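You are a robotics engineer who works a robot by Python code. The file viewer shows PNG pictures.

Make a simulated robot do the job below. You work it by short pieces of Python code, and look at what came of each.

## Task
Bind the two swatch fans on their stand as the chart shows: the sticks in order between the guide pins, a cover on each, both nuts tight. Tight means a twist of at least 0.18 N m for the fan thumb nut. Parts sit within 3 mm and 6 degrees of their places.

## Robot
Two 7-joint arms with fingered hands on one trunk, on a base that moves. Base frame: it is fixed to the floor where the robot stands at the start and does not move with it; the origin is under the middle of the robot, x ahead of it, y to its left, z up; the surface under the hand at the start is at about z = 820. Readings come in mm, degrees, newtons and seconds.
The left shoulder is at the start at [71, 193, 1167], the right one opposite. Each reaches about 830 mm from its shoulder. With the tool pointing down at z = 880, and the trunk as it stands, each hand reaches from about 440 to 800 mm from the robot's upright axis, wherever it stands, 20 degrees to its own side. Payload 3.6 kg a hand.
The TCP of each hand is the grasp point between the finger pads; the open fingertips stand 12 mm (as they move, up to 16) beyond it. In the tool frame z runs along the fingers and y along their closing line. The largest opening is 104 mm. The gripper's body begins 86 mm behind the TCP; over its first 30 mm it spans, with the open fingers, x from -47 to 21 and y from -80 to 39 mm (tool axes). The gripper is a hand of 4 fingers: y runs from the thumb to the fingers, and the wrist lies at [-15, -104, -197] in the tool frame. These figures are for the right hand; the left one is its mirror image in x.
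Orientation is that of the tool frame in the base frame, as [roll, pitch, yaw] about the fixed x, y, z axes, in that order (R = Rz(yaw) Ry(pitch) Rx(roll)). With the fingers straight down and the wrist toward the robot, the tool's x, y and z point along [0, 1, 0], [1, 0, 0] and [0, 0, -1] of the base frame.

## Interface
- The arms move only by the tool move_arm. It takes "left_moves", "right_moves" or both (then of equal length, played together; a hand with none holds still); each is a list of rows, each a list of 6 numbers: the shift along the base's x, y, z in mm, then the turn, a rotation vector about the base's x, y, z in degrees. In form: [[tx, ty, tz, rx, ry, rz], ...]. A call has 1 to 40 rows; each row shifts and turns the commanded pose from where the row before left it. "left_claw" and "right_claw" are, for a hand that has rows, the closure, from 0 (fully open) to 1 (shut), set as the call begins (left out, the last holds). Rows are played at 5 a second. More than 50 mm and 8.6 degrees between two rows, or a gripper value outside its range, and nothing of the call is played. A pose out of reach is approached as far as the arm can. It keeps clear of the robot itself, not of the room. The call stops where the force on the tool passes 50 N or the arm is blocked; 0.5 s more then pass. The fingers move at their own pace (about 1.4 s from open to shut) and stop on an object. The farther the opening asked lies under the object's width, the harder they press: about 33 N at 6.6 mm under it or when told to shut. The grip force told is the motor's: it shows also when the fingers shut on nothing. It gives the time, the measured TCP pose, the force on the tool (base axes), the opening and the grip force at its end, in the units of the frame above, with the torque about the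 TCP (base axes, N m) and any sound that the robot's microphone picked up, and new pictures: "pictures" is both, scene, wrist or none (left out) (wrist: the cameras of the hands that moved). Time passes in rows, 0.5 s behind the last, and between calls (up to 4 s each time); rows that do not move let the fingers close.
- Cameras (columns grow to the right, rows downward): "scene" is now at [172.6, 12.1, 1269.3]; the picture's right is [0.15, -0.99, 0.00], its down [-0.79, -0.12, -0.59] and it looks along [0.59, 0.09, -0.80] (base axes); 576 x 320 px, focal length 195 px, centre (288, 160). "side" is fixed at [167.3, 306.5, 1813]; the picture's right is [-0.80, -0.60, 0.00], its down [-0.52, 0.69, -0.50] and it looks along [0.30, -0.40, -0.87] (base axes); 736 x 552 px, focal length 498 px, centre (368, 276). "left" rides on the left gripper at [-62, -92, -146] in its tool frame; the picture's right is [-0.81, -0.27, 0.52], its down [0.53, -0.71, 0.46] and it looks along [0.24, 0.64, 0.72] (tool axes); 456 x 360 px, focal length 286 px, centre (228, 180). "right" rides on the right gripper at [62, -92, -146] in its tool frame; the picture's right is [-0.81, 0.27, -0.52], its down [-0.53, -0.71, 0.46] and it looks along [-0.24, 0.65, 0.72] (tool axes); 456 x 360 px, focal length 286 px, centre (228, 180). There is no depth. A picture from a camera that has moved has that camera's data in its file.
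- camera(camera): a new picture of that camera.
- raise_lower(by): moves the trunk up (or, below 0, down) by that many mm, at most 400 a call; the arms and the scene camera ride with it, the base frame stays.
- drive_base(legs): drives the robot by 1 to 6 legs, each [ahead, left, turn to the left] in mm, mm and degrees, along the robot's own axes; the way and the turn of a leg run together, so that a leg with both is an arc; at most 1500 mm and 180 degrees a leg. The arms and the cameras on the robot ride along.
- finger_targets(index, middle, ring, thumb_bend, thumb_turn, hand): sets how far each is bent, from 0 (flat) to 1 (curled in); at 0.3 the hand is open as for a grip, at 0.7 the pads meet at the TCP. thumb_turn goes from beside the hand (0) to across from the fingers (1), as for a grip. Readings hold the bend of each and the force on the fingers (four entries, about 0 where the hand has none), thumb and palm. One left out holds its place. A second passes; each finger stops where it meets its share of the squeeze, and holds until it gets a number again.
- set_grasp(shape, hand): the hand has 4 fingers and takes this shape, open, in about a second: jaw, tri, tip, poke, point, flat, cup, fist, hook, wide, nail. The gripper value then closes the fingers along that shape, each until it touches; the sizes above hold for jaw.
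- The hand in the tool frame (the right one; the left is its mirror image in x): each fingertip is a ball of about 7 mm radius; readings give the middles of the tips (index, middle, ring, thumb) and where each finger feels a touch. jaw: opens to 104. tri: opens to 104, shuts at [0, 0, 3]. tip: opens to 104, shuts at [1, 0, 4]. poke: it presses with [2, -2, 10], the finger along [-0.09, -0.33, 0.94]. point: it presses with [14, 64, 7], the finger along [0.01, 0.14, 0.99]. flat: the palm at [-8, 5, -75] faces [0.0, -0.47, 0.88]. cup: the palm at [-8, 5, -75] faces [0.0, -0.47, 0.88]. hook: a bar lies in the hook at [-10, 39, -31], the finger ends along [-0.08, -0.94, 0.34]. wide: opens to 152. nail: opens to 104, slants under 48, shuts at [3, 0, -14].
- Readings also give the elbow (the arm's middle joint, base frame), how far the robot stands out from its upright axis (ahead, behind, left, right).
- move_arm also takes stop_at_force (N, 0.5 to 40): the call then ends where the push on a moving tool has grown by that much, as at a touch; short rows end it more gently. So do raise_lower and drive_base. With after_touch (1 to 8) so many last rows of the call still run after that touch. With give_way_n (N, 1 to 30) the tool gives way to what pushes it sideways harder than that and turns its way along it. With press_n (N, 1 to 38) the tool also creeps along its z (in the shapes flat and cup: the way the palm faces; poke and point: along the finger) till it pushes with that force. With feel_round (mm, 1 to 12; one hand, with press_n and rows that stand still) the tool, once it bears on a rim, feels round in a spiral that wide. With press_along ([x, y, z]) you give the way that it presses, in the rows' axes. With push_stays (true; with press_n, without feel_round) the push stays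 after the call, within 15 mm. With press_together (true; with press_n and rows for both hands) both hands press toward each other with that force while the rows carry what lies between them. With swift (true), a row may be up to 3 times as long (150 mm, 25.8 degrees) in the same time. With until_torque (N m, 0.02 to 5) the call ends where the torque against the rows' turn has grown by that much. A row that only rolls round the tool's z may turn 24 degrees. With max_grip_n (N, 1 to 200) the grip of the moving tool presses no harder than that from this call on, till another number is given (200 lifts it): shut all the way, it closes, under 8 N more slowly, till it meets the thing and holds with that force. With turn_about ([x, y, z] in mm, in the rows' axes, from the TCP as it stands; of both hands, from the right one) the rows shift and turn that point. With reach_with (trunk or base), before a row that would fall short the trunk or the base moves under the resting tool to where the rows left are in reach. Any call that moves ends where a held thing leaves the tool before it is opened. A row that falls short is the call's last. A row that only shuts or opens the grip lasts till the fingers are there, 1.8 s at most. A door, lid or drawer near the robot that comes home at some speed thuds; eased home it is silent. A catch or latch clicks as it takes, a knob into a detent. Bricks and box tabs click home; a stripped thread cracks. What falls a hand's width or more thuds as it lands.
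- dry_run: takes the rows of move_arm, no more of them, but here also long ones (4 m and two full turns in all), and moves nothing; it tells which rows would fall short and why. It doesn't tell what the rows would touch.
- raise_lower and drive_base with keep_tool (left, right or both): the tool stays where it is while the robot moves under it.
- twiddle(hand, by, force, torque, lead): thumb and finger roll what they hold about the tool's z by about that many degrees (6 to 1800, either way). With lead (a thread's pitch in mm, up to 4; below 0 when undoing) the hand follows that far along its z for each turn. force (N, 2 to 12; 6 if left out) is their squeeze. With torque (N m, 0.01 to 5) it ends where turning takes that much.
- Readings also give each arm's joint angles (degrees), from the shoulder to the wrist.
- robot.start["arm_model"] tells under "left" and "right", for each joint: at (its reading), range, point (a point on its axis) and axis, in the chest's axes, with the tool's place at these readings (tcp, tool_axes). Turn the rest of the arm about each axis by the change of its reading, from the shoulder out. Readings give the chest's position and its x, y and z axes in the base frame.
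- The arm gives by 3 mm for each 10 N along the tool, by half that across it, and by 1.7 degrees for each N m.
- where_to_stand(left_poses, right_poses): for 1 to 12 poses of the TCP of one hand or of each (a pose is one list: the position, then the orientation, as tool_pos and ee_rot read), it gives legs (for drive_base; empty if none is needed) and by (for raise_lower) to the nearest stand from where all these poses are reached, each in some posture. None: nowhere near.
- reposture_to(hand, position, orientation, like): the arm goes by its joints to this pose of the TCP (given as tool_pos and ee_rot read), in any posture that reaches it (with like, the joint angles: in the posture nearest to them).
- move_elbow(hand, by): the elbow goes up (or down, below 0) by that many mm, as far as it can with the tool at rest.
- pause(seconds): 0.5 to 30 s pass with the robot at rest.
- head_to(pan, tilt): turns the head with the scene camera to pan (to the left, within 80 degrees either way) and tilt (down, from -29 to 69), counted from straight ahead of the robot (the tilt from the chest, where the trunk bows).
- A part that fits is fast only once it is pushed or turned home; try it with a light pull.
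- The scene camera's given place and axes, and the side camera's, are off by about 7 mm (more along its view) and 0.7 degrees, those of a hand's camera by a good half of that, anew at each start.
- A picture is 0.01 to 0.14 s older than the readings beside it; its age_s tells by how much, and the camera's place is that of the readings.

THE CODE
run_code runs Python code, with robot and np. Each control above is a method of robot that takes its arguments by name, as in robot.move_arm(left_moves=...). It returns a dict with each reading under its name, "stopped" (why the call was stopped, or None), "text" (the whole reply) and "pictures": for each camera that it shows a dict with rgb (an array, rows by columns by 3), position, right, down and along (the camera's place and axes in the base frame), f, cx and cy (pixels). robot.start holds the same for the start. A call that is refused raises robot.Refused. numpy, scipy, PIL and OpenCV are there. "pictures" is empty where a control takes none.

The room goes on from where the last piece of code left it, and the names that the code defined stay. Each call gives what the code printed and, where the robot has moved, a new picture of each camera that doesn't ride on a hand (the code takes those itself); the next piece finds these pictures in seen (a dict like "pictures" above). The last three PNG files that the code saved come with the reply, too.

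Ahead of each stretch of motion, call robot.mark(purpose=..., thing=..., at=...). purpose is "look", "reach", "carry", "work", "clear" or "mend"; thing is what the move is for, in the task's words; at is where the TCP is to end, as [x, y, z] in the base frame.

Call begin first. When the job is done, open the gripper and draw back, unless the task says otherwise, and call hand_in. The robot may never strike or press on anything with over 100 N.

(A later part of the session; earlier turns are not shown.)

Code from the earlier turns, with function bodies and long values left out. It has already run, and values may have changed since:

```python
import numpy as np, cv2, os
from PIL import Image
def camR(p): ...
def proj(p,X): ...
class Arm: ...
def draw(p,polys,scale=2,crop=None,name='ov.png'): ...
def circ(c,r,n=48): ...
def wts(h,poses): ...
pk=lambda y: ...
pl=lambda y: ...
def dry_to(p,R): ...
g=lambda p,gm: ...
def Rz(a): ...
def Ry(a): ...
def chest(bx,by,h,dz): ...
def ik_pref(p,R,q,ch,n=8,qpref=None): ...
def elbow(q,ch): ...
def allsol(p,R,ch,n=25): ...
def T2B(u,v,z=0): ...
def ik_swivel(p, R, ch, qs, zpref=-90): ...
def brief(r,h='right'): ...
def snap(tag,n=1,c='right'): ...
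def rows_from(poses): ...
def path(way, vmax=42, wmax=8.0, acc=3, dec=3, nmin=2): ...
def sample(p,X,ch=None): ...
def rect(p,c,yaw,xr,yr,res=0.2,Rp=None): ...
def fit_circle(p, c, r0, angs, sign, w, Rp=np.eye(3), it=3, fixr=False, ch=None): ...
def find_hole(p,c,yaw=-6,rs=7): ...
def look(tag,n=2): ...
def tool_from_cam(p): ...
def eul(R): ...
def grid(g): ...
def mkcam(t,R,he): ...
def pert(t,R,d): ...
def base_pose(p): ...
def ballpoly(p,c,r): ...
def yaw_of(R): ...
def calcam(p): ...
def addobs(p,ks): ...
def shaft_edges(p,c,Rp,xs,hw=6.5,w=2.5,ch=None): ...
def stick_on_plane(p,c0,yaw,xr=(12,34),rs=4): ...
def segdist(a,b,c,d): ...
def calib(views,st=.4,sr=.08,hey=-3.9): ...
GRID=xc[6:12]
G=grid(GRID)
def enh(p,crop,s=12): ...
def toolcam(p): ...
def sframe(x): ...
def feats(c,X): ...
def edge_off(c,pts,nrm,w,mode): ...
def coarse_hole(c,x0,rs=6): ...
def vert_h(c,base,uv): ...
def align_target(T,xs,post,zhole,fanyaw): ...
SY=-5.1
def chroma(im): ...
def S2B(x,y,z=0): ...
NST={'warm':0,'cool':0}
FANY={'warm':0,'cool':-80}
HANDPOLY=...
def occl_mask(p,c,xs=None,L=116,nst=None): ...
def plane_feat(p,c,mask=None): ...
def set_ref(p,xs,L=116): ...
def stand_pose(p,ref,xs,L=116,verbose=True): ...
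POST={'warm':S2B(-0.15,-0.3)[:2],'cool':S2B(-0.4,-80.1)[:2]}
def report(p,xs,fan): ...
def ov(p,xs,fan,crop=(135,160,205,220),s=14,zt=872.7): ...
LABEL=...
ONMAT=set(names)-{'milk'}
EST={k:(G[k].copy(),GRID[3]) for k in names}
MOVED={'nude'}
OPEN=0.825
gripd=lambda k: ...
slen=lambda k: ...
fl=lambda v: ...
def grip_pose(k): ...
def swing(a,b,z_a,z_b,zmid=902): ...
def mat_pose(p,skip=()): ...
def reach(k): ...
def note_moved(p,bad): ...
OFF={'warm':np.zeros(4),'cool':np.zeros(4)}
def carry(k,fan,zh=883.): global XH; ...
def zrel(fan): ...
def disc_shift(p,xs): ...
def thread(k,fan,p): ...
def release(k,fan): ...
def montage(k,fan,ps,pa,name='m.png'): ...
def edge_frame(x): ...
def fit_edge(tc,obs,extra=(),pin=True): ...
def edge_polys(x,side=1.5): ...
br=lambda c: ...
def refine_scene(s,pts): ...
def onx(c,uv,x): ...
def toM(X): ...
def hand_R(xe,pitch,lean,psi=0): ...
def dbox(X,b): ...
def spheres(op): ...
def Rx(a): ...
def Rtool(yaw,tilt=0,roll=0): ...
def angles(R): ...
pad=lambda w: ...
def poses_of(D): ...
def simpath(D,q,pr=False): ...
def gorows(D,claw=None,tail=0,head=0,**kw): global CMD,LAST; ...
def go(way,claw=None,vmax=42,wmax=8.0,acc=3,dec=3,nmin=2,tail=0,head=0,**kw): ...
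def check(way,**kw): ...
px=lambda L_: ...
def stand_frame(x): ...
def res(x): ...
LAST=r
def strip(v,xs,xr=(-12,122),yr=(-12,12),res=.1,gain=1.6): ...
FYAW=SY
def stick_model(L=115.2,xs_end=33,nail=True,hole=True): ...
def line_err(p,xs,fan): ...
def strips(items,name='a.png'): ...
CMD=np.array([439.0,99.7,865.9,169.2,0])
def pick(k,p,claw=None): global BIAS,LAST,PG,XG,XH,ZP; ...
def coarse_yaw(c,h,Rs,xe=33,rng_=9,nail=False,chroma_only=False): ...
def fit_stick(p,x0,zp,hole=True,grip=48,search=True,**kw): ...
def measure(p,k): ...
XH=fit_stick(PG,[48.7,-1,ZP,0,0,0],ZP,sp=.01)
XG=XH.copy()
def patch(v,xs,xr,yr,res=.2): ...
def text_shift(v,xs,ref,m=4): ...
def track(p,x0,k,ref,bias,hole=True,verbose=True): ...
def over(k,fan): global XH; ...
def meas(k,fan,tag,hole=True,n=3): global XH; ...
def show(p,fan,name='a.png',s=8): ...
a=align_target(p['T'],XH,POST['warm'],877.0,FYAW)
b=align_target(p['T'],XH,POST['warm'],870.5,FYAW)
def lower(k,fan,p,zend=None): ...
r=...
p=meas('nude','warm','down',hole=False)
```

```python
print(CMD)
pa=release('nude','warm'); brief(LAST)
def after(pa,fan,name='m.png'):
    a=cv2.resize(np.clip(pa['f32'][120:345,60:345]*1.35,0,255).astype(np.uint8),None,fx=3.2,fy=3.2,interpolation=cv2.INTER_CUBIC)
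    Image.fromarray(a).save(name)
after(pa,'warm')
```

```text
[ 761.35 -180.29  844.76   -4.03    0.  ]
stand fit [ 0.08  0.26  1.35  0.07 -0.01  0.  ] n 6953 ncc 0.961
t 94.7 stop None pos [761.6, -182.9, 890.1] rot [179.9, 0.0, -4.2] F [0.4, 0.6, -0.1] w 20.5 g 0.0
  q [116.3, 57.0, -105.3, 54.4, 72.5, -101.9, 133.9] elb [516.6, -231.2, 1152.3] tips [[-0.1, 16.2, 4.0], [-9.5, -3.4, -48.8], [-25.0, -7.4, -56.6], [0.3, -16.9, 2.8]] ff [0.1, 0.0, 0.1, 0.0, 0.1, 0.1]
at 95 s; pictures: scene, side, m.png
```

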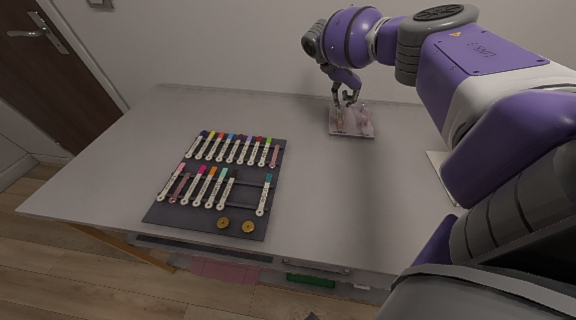

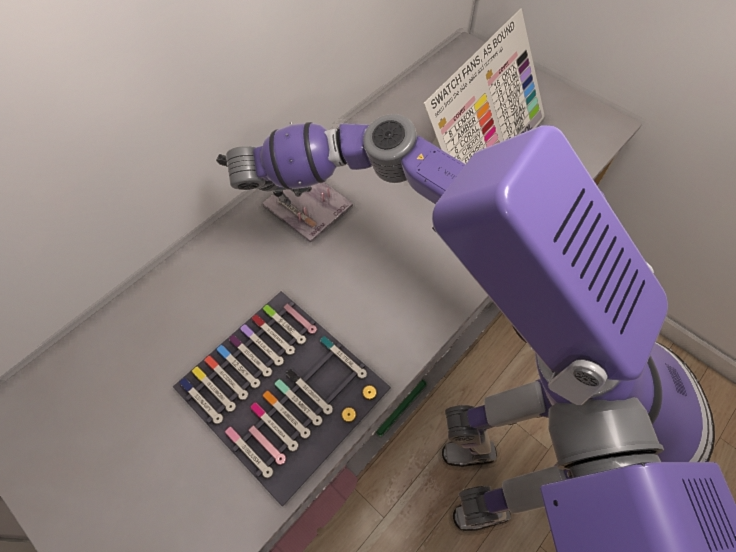

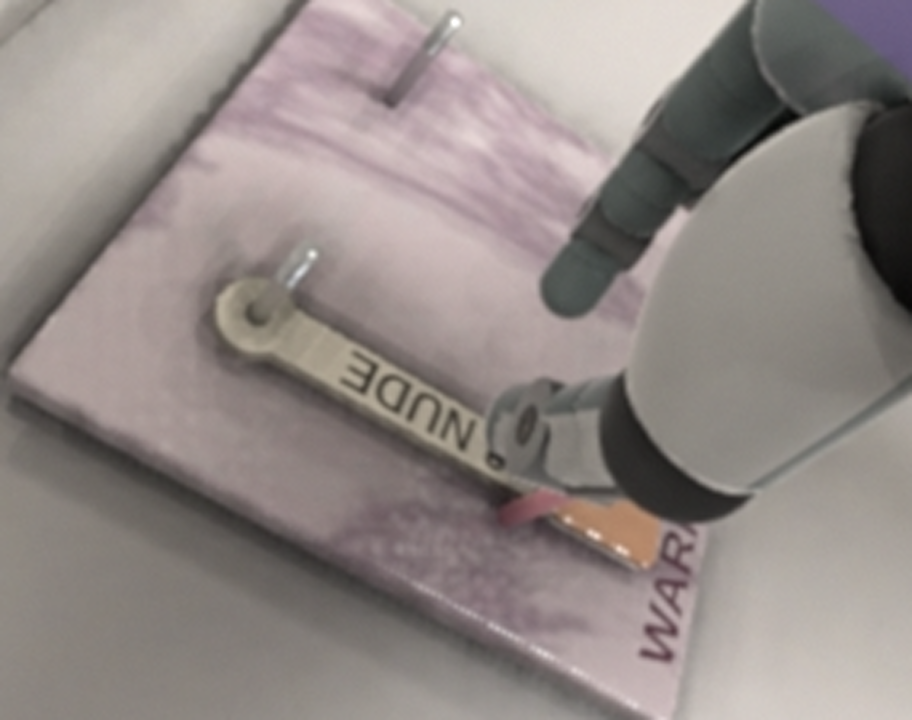

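```python
def reach(k):
    t,yw=grip_pose(k); hv=[t[0],t[1],t[2]+22,yw,0]
    way=swing(CMD,hv,899,885)+[hv]; check(way)
    robot.mark(purpose='reach',thing=LABEL[k],at=fl(t))
    r=go(way,claw=OPEN,dec=4,tail=1); brief(r)
    if r['stopped']: raise RuntimeError(r['text'])
    p=look('hover_'+k,2); mat_pose(p,[k]); EST[k]=measure(p,k); return p
OFF['warm']=np.array([.45,.3,-.2,-.05]); print(OFF)
p=reach('blush'); print(EST['blush'])
Image.fromarray(cv2.resize(np.clip(p['f32']*1.3,0,255).astype(np.uint8),None,fx=2,fy=2,interpolation=cv2.INTER_CUBIC)).save('b.png')
```

```text
{'warm': array([ 0.45,  0.3 , -0.2 , -0.05]), 'cool': array([0., 0., 0., 0.])}
t 100.1 stop None pos [455.0, 298.5, 861.9] rot [180.0, 0.3, 174.2] F [-0.8, 0.0, 0.0] w 20.7 g 0.0
  q [121.3, 27.0, -114.3, 91.0, 69.1, -34.3, 37.0] elb [502.1, -72.0, 1169.8] tips [[-0.1, 16.2, 4.0], [-8.1, -2.1, -47.4], [-25.0, -7.4, -56.6], [0.3, -16.9, 2.8]] ff [0.0, 0.0, 0.0, 0.0, 0.0, 0.0]
mat fit [0. 0. 0. 0. 0. 0.] n 0 off: {}
blush hole off [-0.46  1.07] r 9.27 e 0.06 dyaw 0.14
(array([407.18, 306.05, 839.95]), np.float64(-5.9351036212514705))
at 100 s; pictures: scene, side, b.png
```

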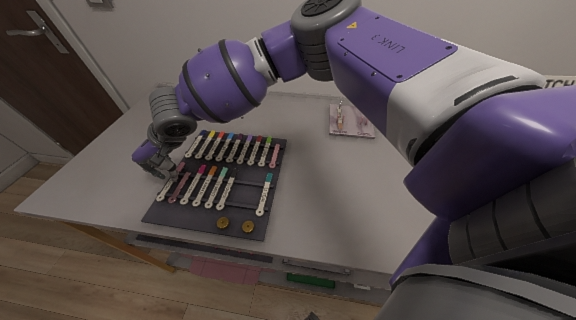

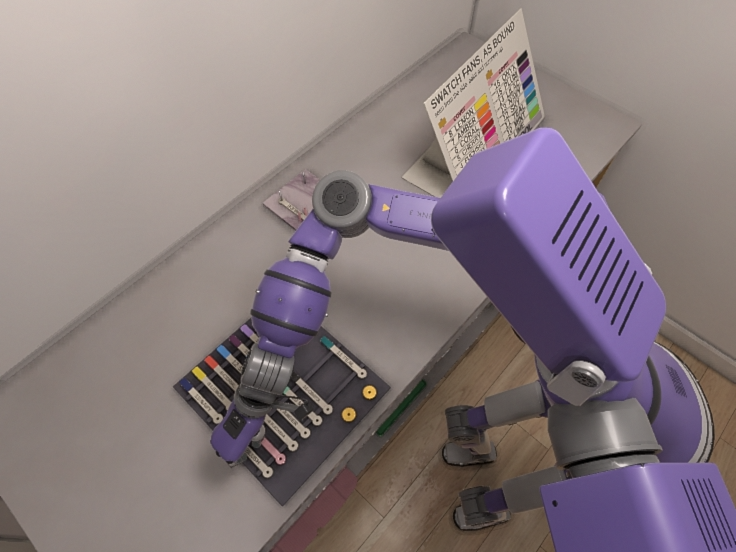

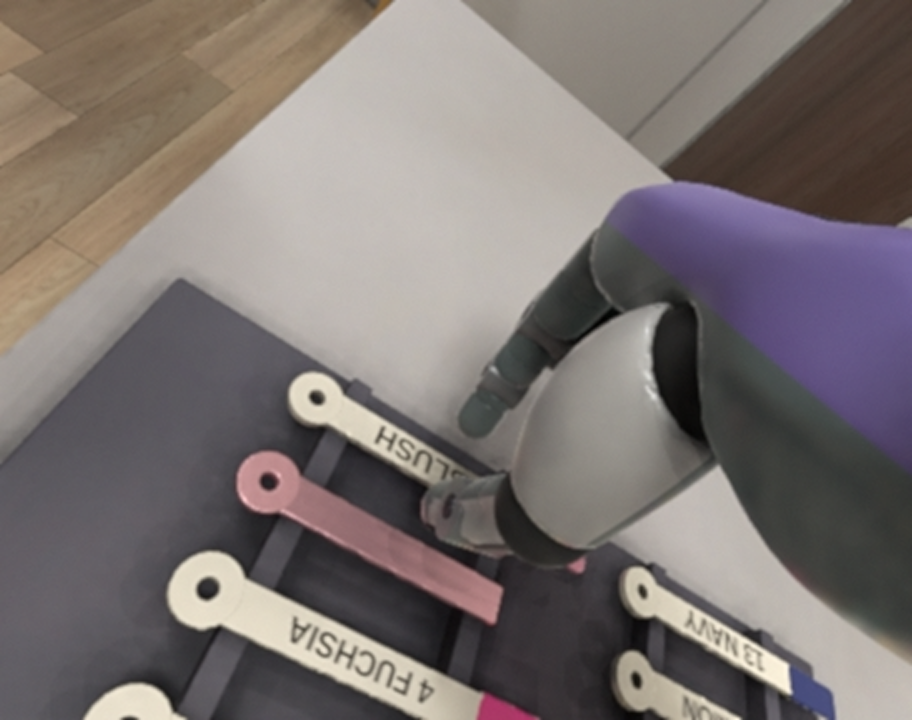

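```python
def occl_mask(p,c,xs=None,L=116,nst=None):
    nst=nst or NST; m=np.zeros((360,456),np.uint8); cv2.fillPoly(m,[HANDPOLY],1)
    def hull(cam,X):
        X=np.array(X)
        if ((X-cam['position'])@camR(cam)[:,2]).min()<25: return
        uv=np.atleast_2d(proj(cam,X)); cv2.fillConvexPoly(m,cv2.convexHull(np.round(uv).astype(np.int32)),1)
    box=lambda x0,x1,y0,y1,z0,z1:[(x,y,z) for x in(x0,x1) for y in(y0,y1) for z in(z0,z1)]
    if xs is not None:
        h,Rs=sframe(xs); hull(toolcam(p),h+np.array(box(-10,10,-10,10,-3,0))@Rs.T); hull(toolcam(p),h+np.array(box(0,L,-8,8,-3,0))@Rs.T)
    for f,y in FANY.items():
        hull(c,[S2B(*b) for b in box(-3,3,y-3,y+3,0,45)])
        for s in (1,-1): hull(c,[S2B(*b) for b in box(-80,-73,y+s*9.5-3,y+s*9.5+3,0,33)])
        if nst[f]:
            hull(c,[S2B(*b) for b in box(-11,11,y-11,y+11,0,3.2*nst[f])]); hull(c,[S2B(*b) for b in box(-117,0,y-9.5,y+9.5,0,3.2*nst[f])])
    return cv2.dilate(m,np.ones((7,7),np.uint8))
EST['blush']=(G['blush'],GRID[3])
mat_pose(p,['blush']); EST['blush']=measure(p,'blush'); print(EST['blush'],ONMAT,MOVED, CMD[:3]-p['T'][0])
```

```text
mat fit [ 0.32 -1.21 -0.02 -0.01  0.01 -0.24] n 3 off: {}
blush hole off [-0.12  0.05] r 9.27 e 0.06 dyaw -0.11
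(array([407.52, 305.02, 839.95]), np.float64(-5.9351036212514705)) {'onyx', 'mint', 'cover2', 'lilac', 'plum', 'coral', 'cherry', 'cover1', 'lemon', 'lime', 'fuchsia', 'sky', 'teal', 'navy', 'amber', 'blush'} {'nude', 'onyx'} [1.2  2.44 1.49]
at 100 s; pictures: none, as the robot has not moved
```

```python
q=pick('blush',p); print(XH,ZP); strips([(PG,XG)])
```

```text
corr [  1.08   2.49 -20.51   0.07   0.  ]
mat fit [-0.27 -0.36  0.07  0.   -0.02  0.06] n 3 off: {}
pinch error [-0.76 -0.41 -0.45]
grip w 9.8 ff [7.2, 0.0, 0.1, 0.0, 7.3, 0.0] touch [[1.4, 5.6, 4.9], None, None, [0.2, -5.8, 3.2]] F [-0.03, 0.07, 0.13]
mat fit [-0.4  -0.3   0.2   0.   -0.02  0.07] n 3 off: {}
stick [49.18 -0.88  1.92  0.15 -0.    0.16] hole -0.02/0.03 disc 0.16/0.06 far 0.06/0.04 end 0.24/0.10 nside 0.06/0.12
[49.18 -0.88  1.92  0.15 -0.    0.16] 1.947429734569937
at 103 s; pictures: scene, side, a.png
```

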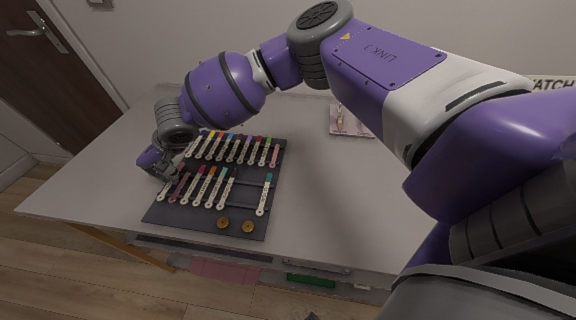

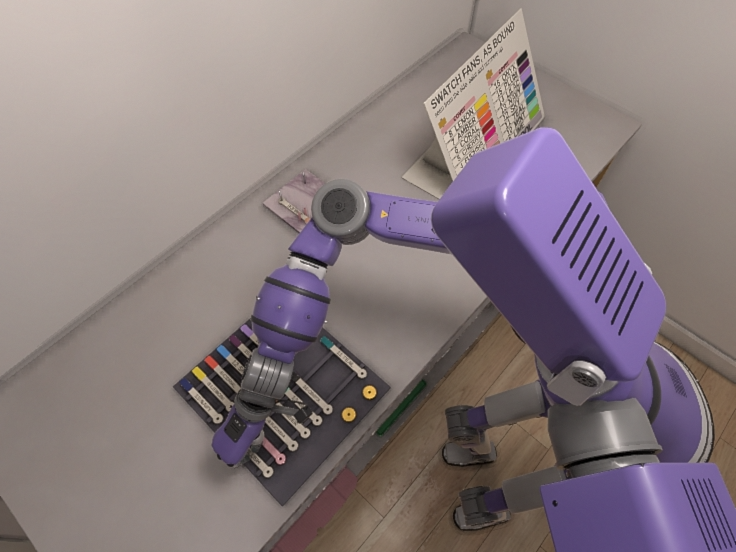

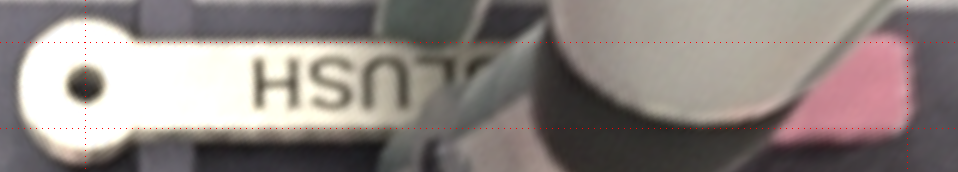

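```python
def carry(k,fan,zh=882.):
    global XH
    h,Rs=sframe(XH); yw=FYAW-XH[3]; t=np.r_[POST[fan],zh-1.5]-Rtool(yw)@(h-1.5*Rs[:,2]); hv=np.r_[np.r_[t,yw]+OFF[fan],0]
    up=[CMD[0],CMD[1],CMD[2]+15,CMD[3],0]
    way=[up]+swing(up,hv,888,900)+[list(hv)]; check(way)
    robot.mark(purpose='carry',thing=LABEL[k],at=fl([t[0],t[1],zrel(fan)]))
    r=go(way,dec=4,tail=2); brief(r)
    if r['stopped']: raise RuntimeError(r['text'])
    assert r['right_width']>7.5 and r['right_finger forces'][0]>4
    return meas(k,fan,'over')
p=carry('blush','warm'); show(p,'warm')
```

```text
t 108.6 stop None pos [760.5, -184.0, 881.5] rot [179.9, -0.1, -5.2] F [-0.8, 0.6, 0.0] w 9.2 g 9.9
  q [115.3, 56.1, -107.1, 52.7, 74.3, -100.0, 134.7] elb [519.3, -228.2, 1151.7] tips [[1.2, 10.3, 4.9], [-8.4, -1.9, -58.0], [-25.9, -3.9, -65.1], [1.3, -12.0, 3.0]] ff [8.8, 0.1, 0.0, 0.0, 8.8, 0.0]
stick [49.53 -0.72  1.58  0.17  0.42 -0.18] q 0.96 hole 0.03/0.07 disc -0.07/0.20 far -0.11/0.09 end -0.06/0.15 nside 0.09/0.04 text 0.02/0.01
stand fit [-0.03  0.87  1.    0.17  0.07  0.01] n 6895 ncc 0.964
hole x,y -0.17 -1.27 h 47.5 | at pins y -1.39 h 46.9
cmd-true [ 1.09  1.42  1.13 -0.12] F [-0.08, -0.03, -0.11] w 9.2 ff [8.8, 0.1, 0.0, 0.0, 8.8, 0.0]
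at 109 s; pictures: scene, side, a.png
```

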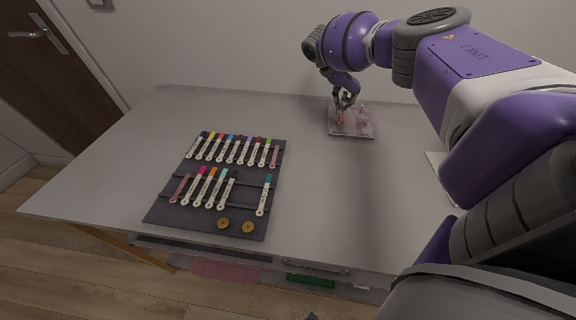

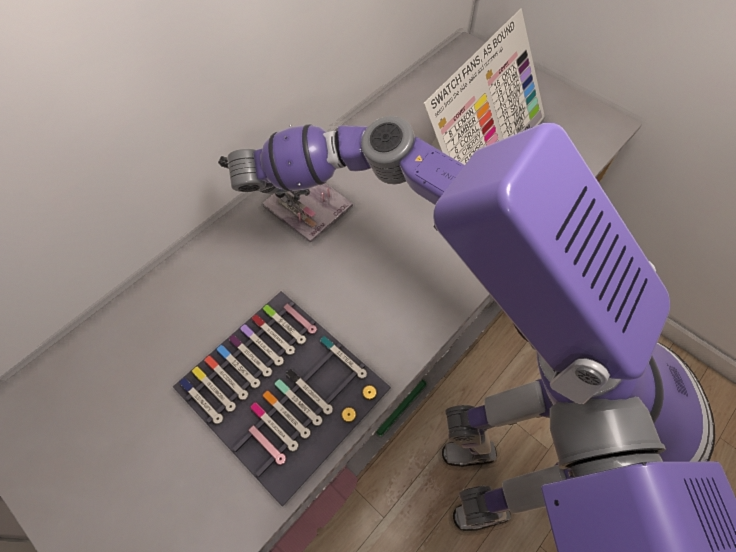

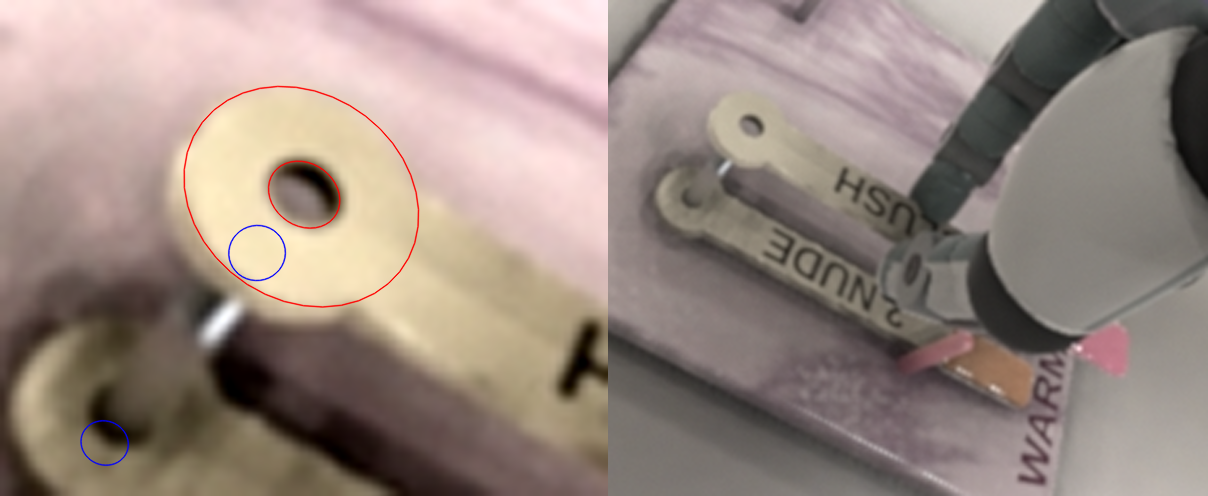

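```python
def align(k,fan,p,zh=878.7):
    tgt=align_target(p['T'],XH,POST[fan],zh,FYAW); print('corr',tgt-CMD); assert np.abs(tgt-CMD).max()<8
    r=go([tgt],vmax=2.5,wmax=2,acc=2,dec=2,tail=2); assert not r['stopped']
    return meas(k,fan,'align')
def thread(k,fan,p,zb=870.8):
    t,R=p['T']; zh=(t+R@sframe(XH)[0])[2]
    a=align_target(p['T'],XH,POST[fan],zh-1.3,FYAW); b=align_target(p['T'],XH,POST[fan],zb,FYAW); print('corr',b-CMD); assert np.abs(a-CMD).max()<2.5
    r=go([a,b],vmax=2.2,wmax=1.5,acc=1,dec=1,tail=2); assert not r['stopped']
    return meas(k,fan,'on',hole=False)
p=align('blush','warm',p); show(p,'warm')
```

```text
corr [ 0.29  1.33 -2.33 -0.09  0.  ]
stick [49.52 -0.74  1.55  0.19  0.45 -0.17] q 0.97 hole 0.03/0.07 disc -0.07/0.20 far -0.12/0.09 end 0.00/0.13 nside 0.08/0.04 text 0.02/0.01
stand fit [ 0.17 -0.3   1.24  0.16  0.03  0.  ] n 6899 ncc 0.962
hole x,y 0.70 -1.03 h 45.8 | at pins y -0.58 h 45.2
cmd-true [0.45 2.22 0.52 0.24] F [-0.16, 0.01, 0.3] w 9.2 ff [8.8, 0.0, 0.1, 0.0, 8.8, 0.0]
at 110 s; pictures: scene, side, a.png
```

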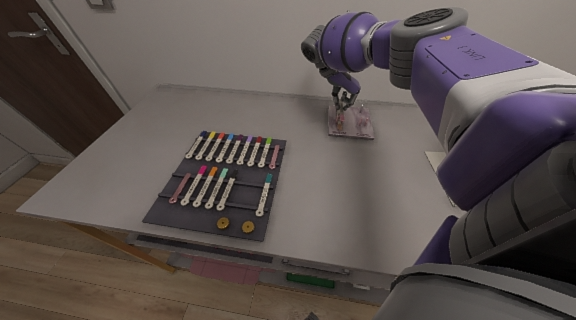

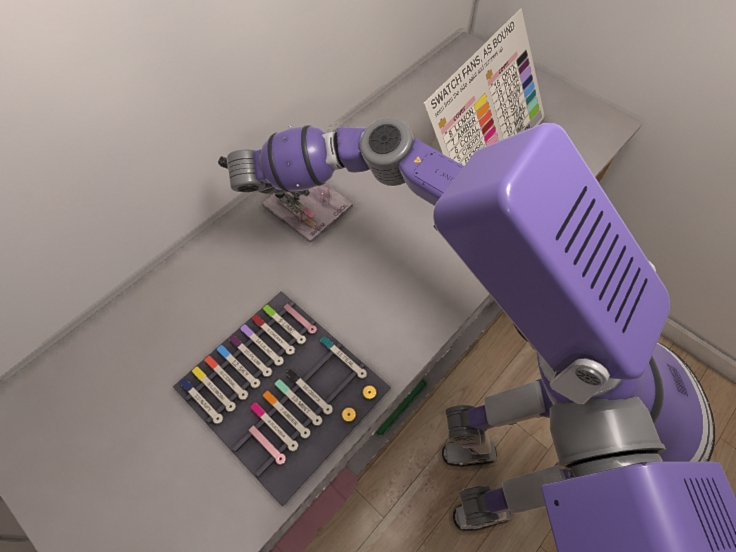

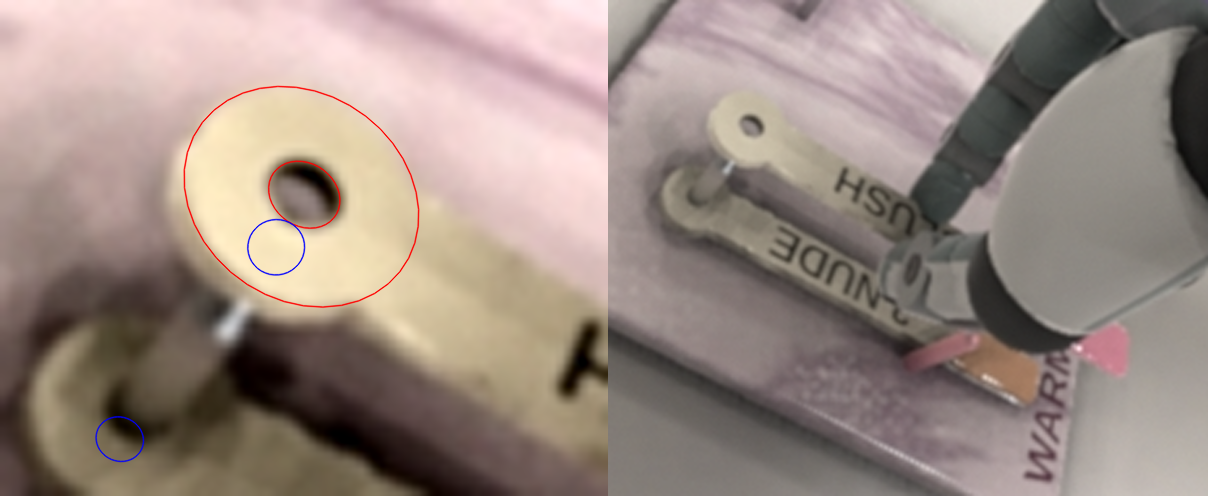

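```python
def thread(k,fan,p,zb=870.8):
    t,R=p['T']; zh=(t+R@sframe(XH)[0])[2]
    a=align_target(p['T'],XH,POST[fan],zh-1.0,FYAW); b=align_target(p['T'],XH,POST[fan],zb,FYAW); print('corr',b-CMD); assert np.abs(a-CMD).max()<2.5
    n=int(np.ceil((a[2]-b[2])/2.0)); Z=np.r_[a[2],a[2]-1,np.linspace(a[2]-1,b[2],n)[1:]]
    r=gorows(np.array([pad(CMD)]+[pad([a[0],a[1],z,a[3],0]) for z in Z]),tail=2); assert not r['stopped']
    return meas(k,fan,'on',hole=False)
p=thread('blush','warm',p); show(p,'warm')
```

```text
corr [-0.63  0.8  -8.51  0.34  0.  ]
stick [49.58  0.32  0.94 -1.04  1.18 -0.05] q 0.97 disc 0.01/0.12 far -0.10/0.11 end -0.07/0.14 nside 0.03/0.06 text 0.01/0.01
stand fit [-0.33 -0.05 -0.03  0.19  0.04 -0.08] n 6795 ncc 0.953
hole x,y 0.68 0.14 h 37.6 | at pins y 1.63 h 36.0
cmd-true [-0.25  1.2   0.81  0.12] F [0.12, 0.02, -0.06] w 9.2 ff [8.9, 0.0, 0.0, 0.0, 8.8, 0.0]
at 111 s; pictures: scene, side, a.png
```

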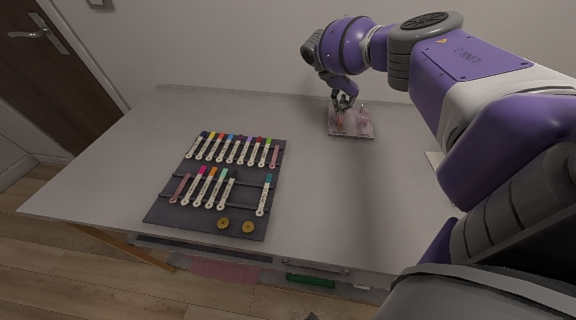

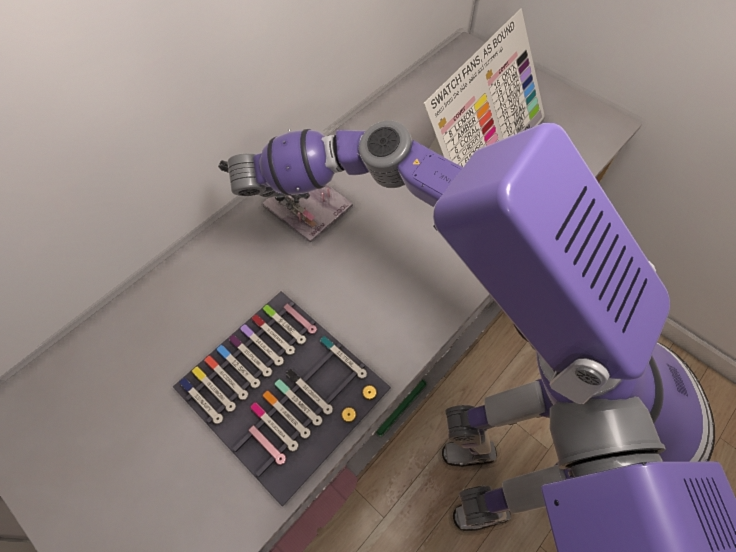

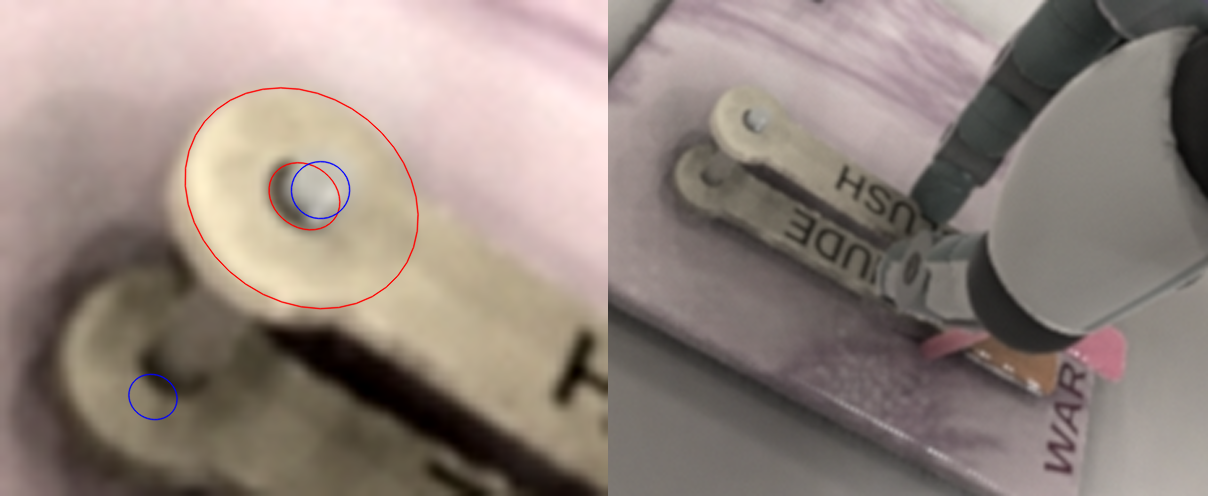

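```python
POST0=dict(POST); POST['warm']=np.array(S2B(-.05,-.1))[:2]; print(POST0,POST); FYAW=SY-.3
def line_err(p,xs,fan):
    t,R=p['T']; h,Rs=sframe(xs); E=[Rz(FYAW).T@(t+R@(h+s_*Rs[:,0]-1.5*Rs[:,2])-np.r_[POST[fan],832]) for s_ in (0,76.7)]
    print('hole x,y %.2f %.2f h %.1f | at pins y %.2f h %.1f'%(*E[0],E[1][1],E[1][2])); return E
p['E']=line_err(p,XH,'warm')
def centre(k,fan,p,gain=.85):
    t,R=p['T']; zh=(t+R@sframe(XH)[0])[2]; dz=np.clip(p['E'][1][2]-34.3,0,2.0)
    a=align_target(p['T'],XH,POST[fan],zh-dz,FYAW); d=a-CMD; d[[0,1,3]]*=gain; print('corr',d); assert np.abs(d).max()<3.5
    r=go([CMD+d],vmax=2.5,wmax=2,acc=2,dec=2,tail=2); assert not r['stopped']
    return meas(k,fan,'on',hole=False)
p=centre('blush','warm',p); show(p,'warm')
```

```text
{'warm': array([ 810.18, -186.1 ]), 'cool': array([ 802.92, -265.77])} {'warm': array([ 810.14, -186.5 ]), 'cool': array([ 802.92, -265.77])}
hole x,y 0.68 0.54 h 37.6 | at pins y 1.63 h 36.0
corr [-0.67 -1.   -1.74  0.69  0.  ]
stick [49.62 -0.1   1.51 -0.67  0.49 -0.05] q 0.97 disc 0.02/0.20 far -0.07/0.11 end 0.08/0.11 nside 0.07/0.16 text 0.01/0.00
stand fit [ 0.48  0.19  0.62  0.17  0.02 -0.01] n 6780 ncc 0.952
hole x,y 0.88 0.45 h 35.6 | at pins y 0.36 h 35.0
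cmd-true [-1.02  1.15  0.5   0.31] F [0.17, -0.38, -0.56] w 9.2 ff [8.9, 0.0, 0.1, 0.1, 8.8, 0.0]
at 112 s; pictures: scene, side, a.png
```

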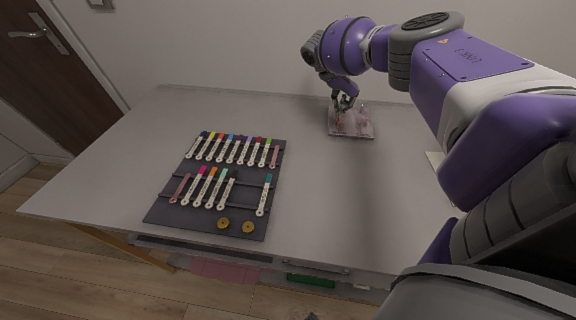

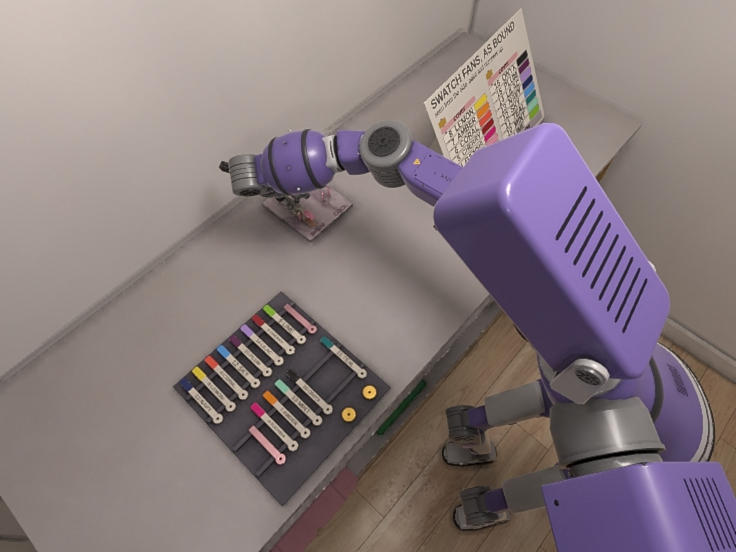

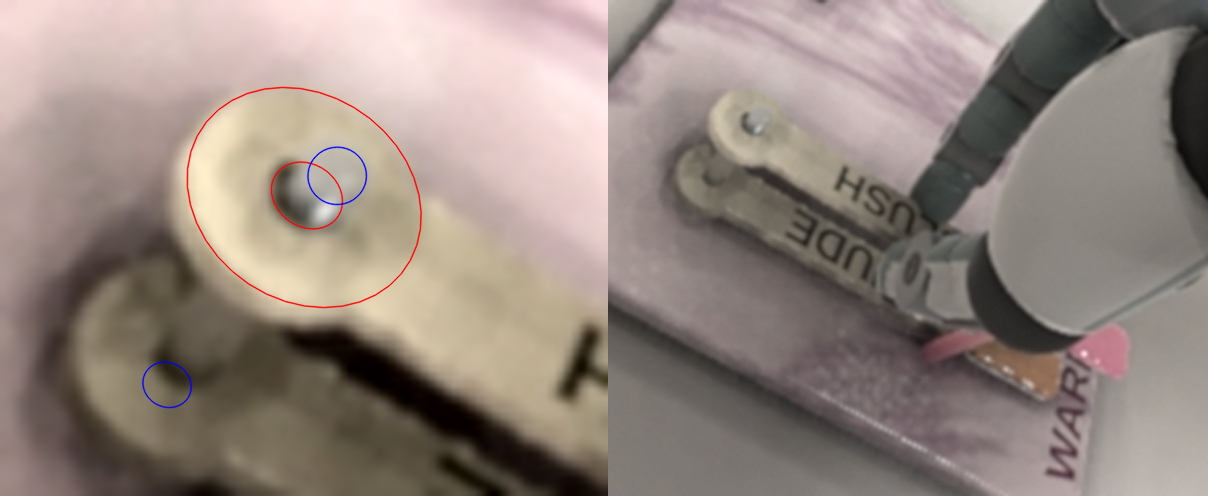

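```python
def zrel(fan): return max(844.8,832+3.0*NST[fan]+4.5+1.8)
def lower(k,fan,p,yb=.25):
    t,R=p['T']; zh=(t+R@sframe(XH)[0])[2]
    a=align_target(p['T'],XH,POST[fan],zh-1.2,FYAW); d=a-CMD; d[1]+=yb; d[[0,1,3]]*=.7; a=CMD+d; print('corr',d)
    zs=CMD[2]-(p['E'][1][2]-28.0); ze=zrel(fan)+np.clip(p['off'][2],-.8,.8)*.5+(ZP-1.3)
    Z=[a[2]]
    while Z[-1]>ze+1e-6:
        st=1.6 if Z[-1]>zs else min(4.0,(Z[-2]-Z[-1])*1.5 if len(Z)>1 else 2.,max(2.,(Z[-1]-ze)*.6))
        Z.append(max(ze,Z[-1]-st))
    D=np.array([pad(CMD)]+[pad([a[0],a[1],z,a[3],0]) for z in Z])
    r=gorows(D,tail=1,stop_at_force=3); brief(r)
    return meas(k,fan,'down',hole=False)
p=lower('blush','warm',p); show(p,'warm')
```

```text
corr [-0.64 -0.04 -1.2  -0.05  0.  ]
STOPPED stopped in row 10 (right hand): the force on the tool changed by as much as was asked; the commanded pose now lies on the row's line, as far along as the tool got
t 114.6 stop stopped in row 10 (right hand): the force on the tool changed by as much as was asked; the commanded pose now lies on the row's line, as far along as the tool got pos [760.1, -183.3, 853.0] rot [179.9, 0.0, -4.7] F [2.1, -0.3, -0.4] w 9.4 g 10.0
  q [111.1, 54.6, -106.2, 50.4, 74.3, -96.8, 135.0] elb [519.3, -225.3, 1139.2] tips [[1.2, 10.3, 4.9], [-8.4, -1.9, -58.0], [-25.9, -3.9, -65.1], [-0.2, -12.1, 2.9]] ff [9.4, 0.1, 0.0, 0.0, 9.7, 0.0]
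stick [49.76  0.63 -1.18 -1.24  3.63  0.04] q 0.99 disc 0.11/0.23 far 0.14/0.09 end -0.09/0.26 nside 0.00/0.08 text 0.01/0.02
stand fit [0.47 0.32 0.51 0.23 0.06 0.  ] n 6572 ncc 0.935
hole x,y -0.12 -0.76 h 21.2 | at pins y -0.05 h 16.4
cmd-true [-0.39  1.46 -0.59  0.27] F None w 9.4 ff [9.4, 0.1, 0.0, 0.0, 9.7, 0.0]
at 115 s; pictures: scene, side, a.png
```

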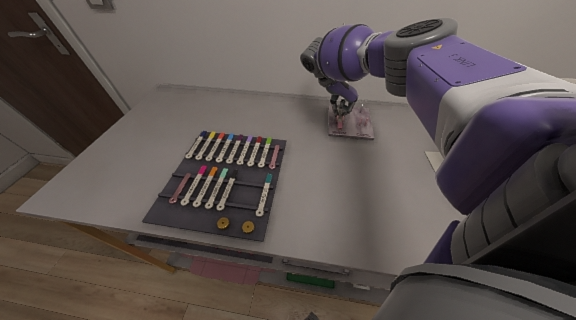

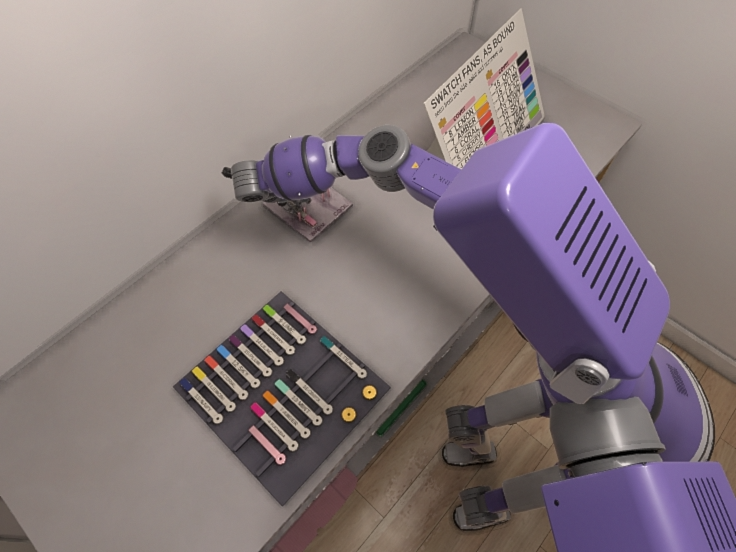

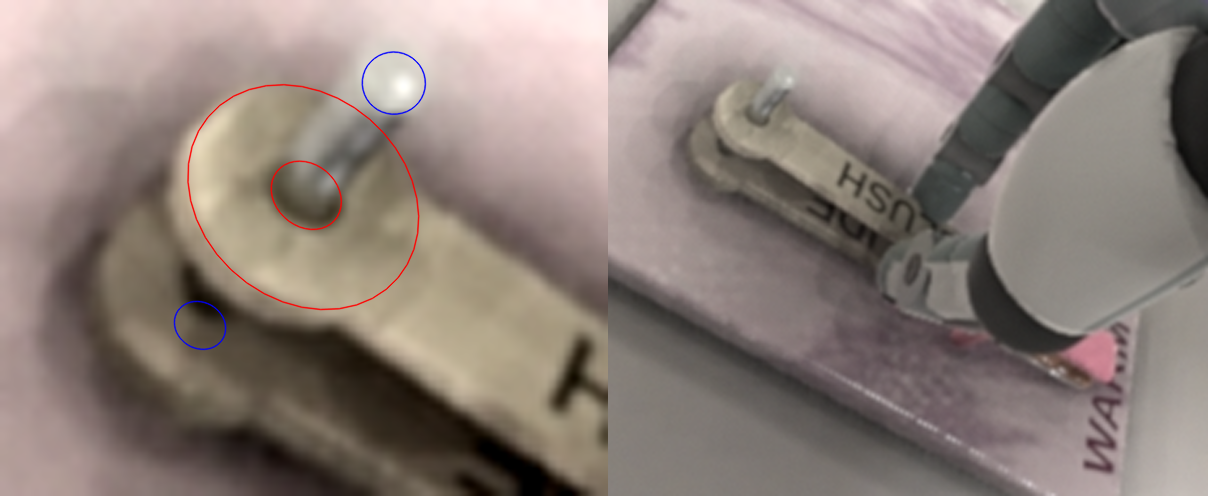

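```python
POST['warm']=np.array(S2B(.4,-.1))[:2]
r=go([[CMD[0]+.6,CMD[1]+.1,CMD[2]-2,CMD[3]-.2,0],[CMD[0]+.6,CMD[1]+.1,846,CMD[3]-.2,0]],vmax=3,acc=1,dec=2,tail=1,stop_at_force=4); brief(r)
p=meas('blush','warm','down',hole=False); show(p,'warm')
assert p['E'][0][2]<16 and abs(p['E'][1][1])<1.6
pa=release('blush','warm'); brief(LAST); after(pa,'warm')
```

```text
t 115.5 stop None pos [760.1, -182.5, 846.4] rot [180.0, 0.0, -4.7] F [2.7, 0.5, 1.9] w 9.5 g 10.3
  q [110.2, 54.3, -106.0, 49.8, 74.3, -96.1, 135.1] elb [516.1, -218.2, 1135.0] tips [[1.2, 10.3, 4.9], [-8.4, -1.9, -58.0], [-25.9, -3.9, -65.1], [0.8, -11.1, 3.0]] ff [9.5, 0.0, 0.2, 0.0, 10.0, 0.0]
stick [49.97  0.65 -1.32 -0.87  3.76  0.13] q 0.98 disc 0.24/0.17 far 0.22/0.06 end 0.03/0.19 nside -0.10/0.11 text 0.00/0.04
stand fit [-0.45 -0.25  1.23  0.25  0.09 -0.04] n 6427 ncc 0.931
hole x,y -0.60 -0.92 h 15.5 | at pins y -0.67 h 10.5
cmd-true [ 0.47  1.65 -1.71  0.11] F None w 9.5 ff [9.5, 0.0, 0.2, 0.0, 10.0, 0.0]
stand fit [ 0.17  1.14  0.52  0.09 -0.01  0.  ] n 6929 ncc 0.960
t 117.6 stop None pos [759.5, -183.4, 892.5] rot [179.9, -0.1, -4.6] F [-0.4, 0.2, -0.5] w 18.9 g 0.1
  q [115.5, 57.0, -104.5, 54.1, 72.3, -102.0, 134.2] elb [516.9, -230.0, 1154.9] tips [[-0.3, 16.1, 4.5], [-9.3, -4.1, -48.2], [-25.6, -7.2, -55.5], [0.1, -17.1, 2.7]] ff [0.1, 0.1, 0.1, 0.0, 0.0, 0.0]
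at 118 s; pictures: scene, side, a.png, m.png
```

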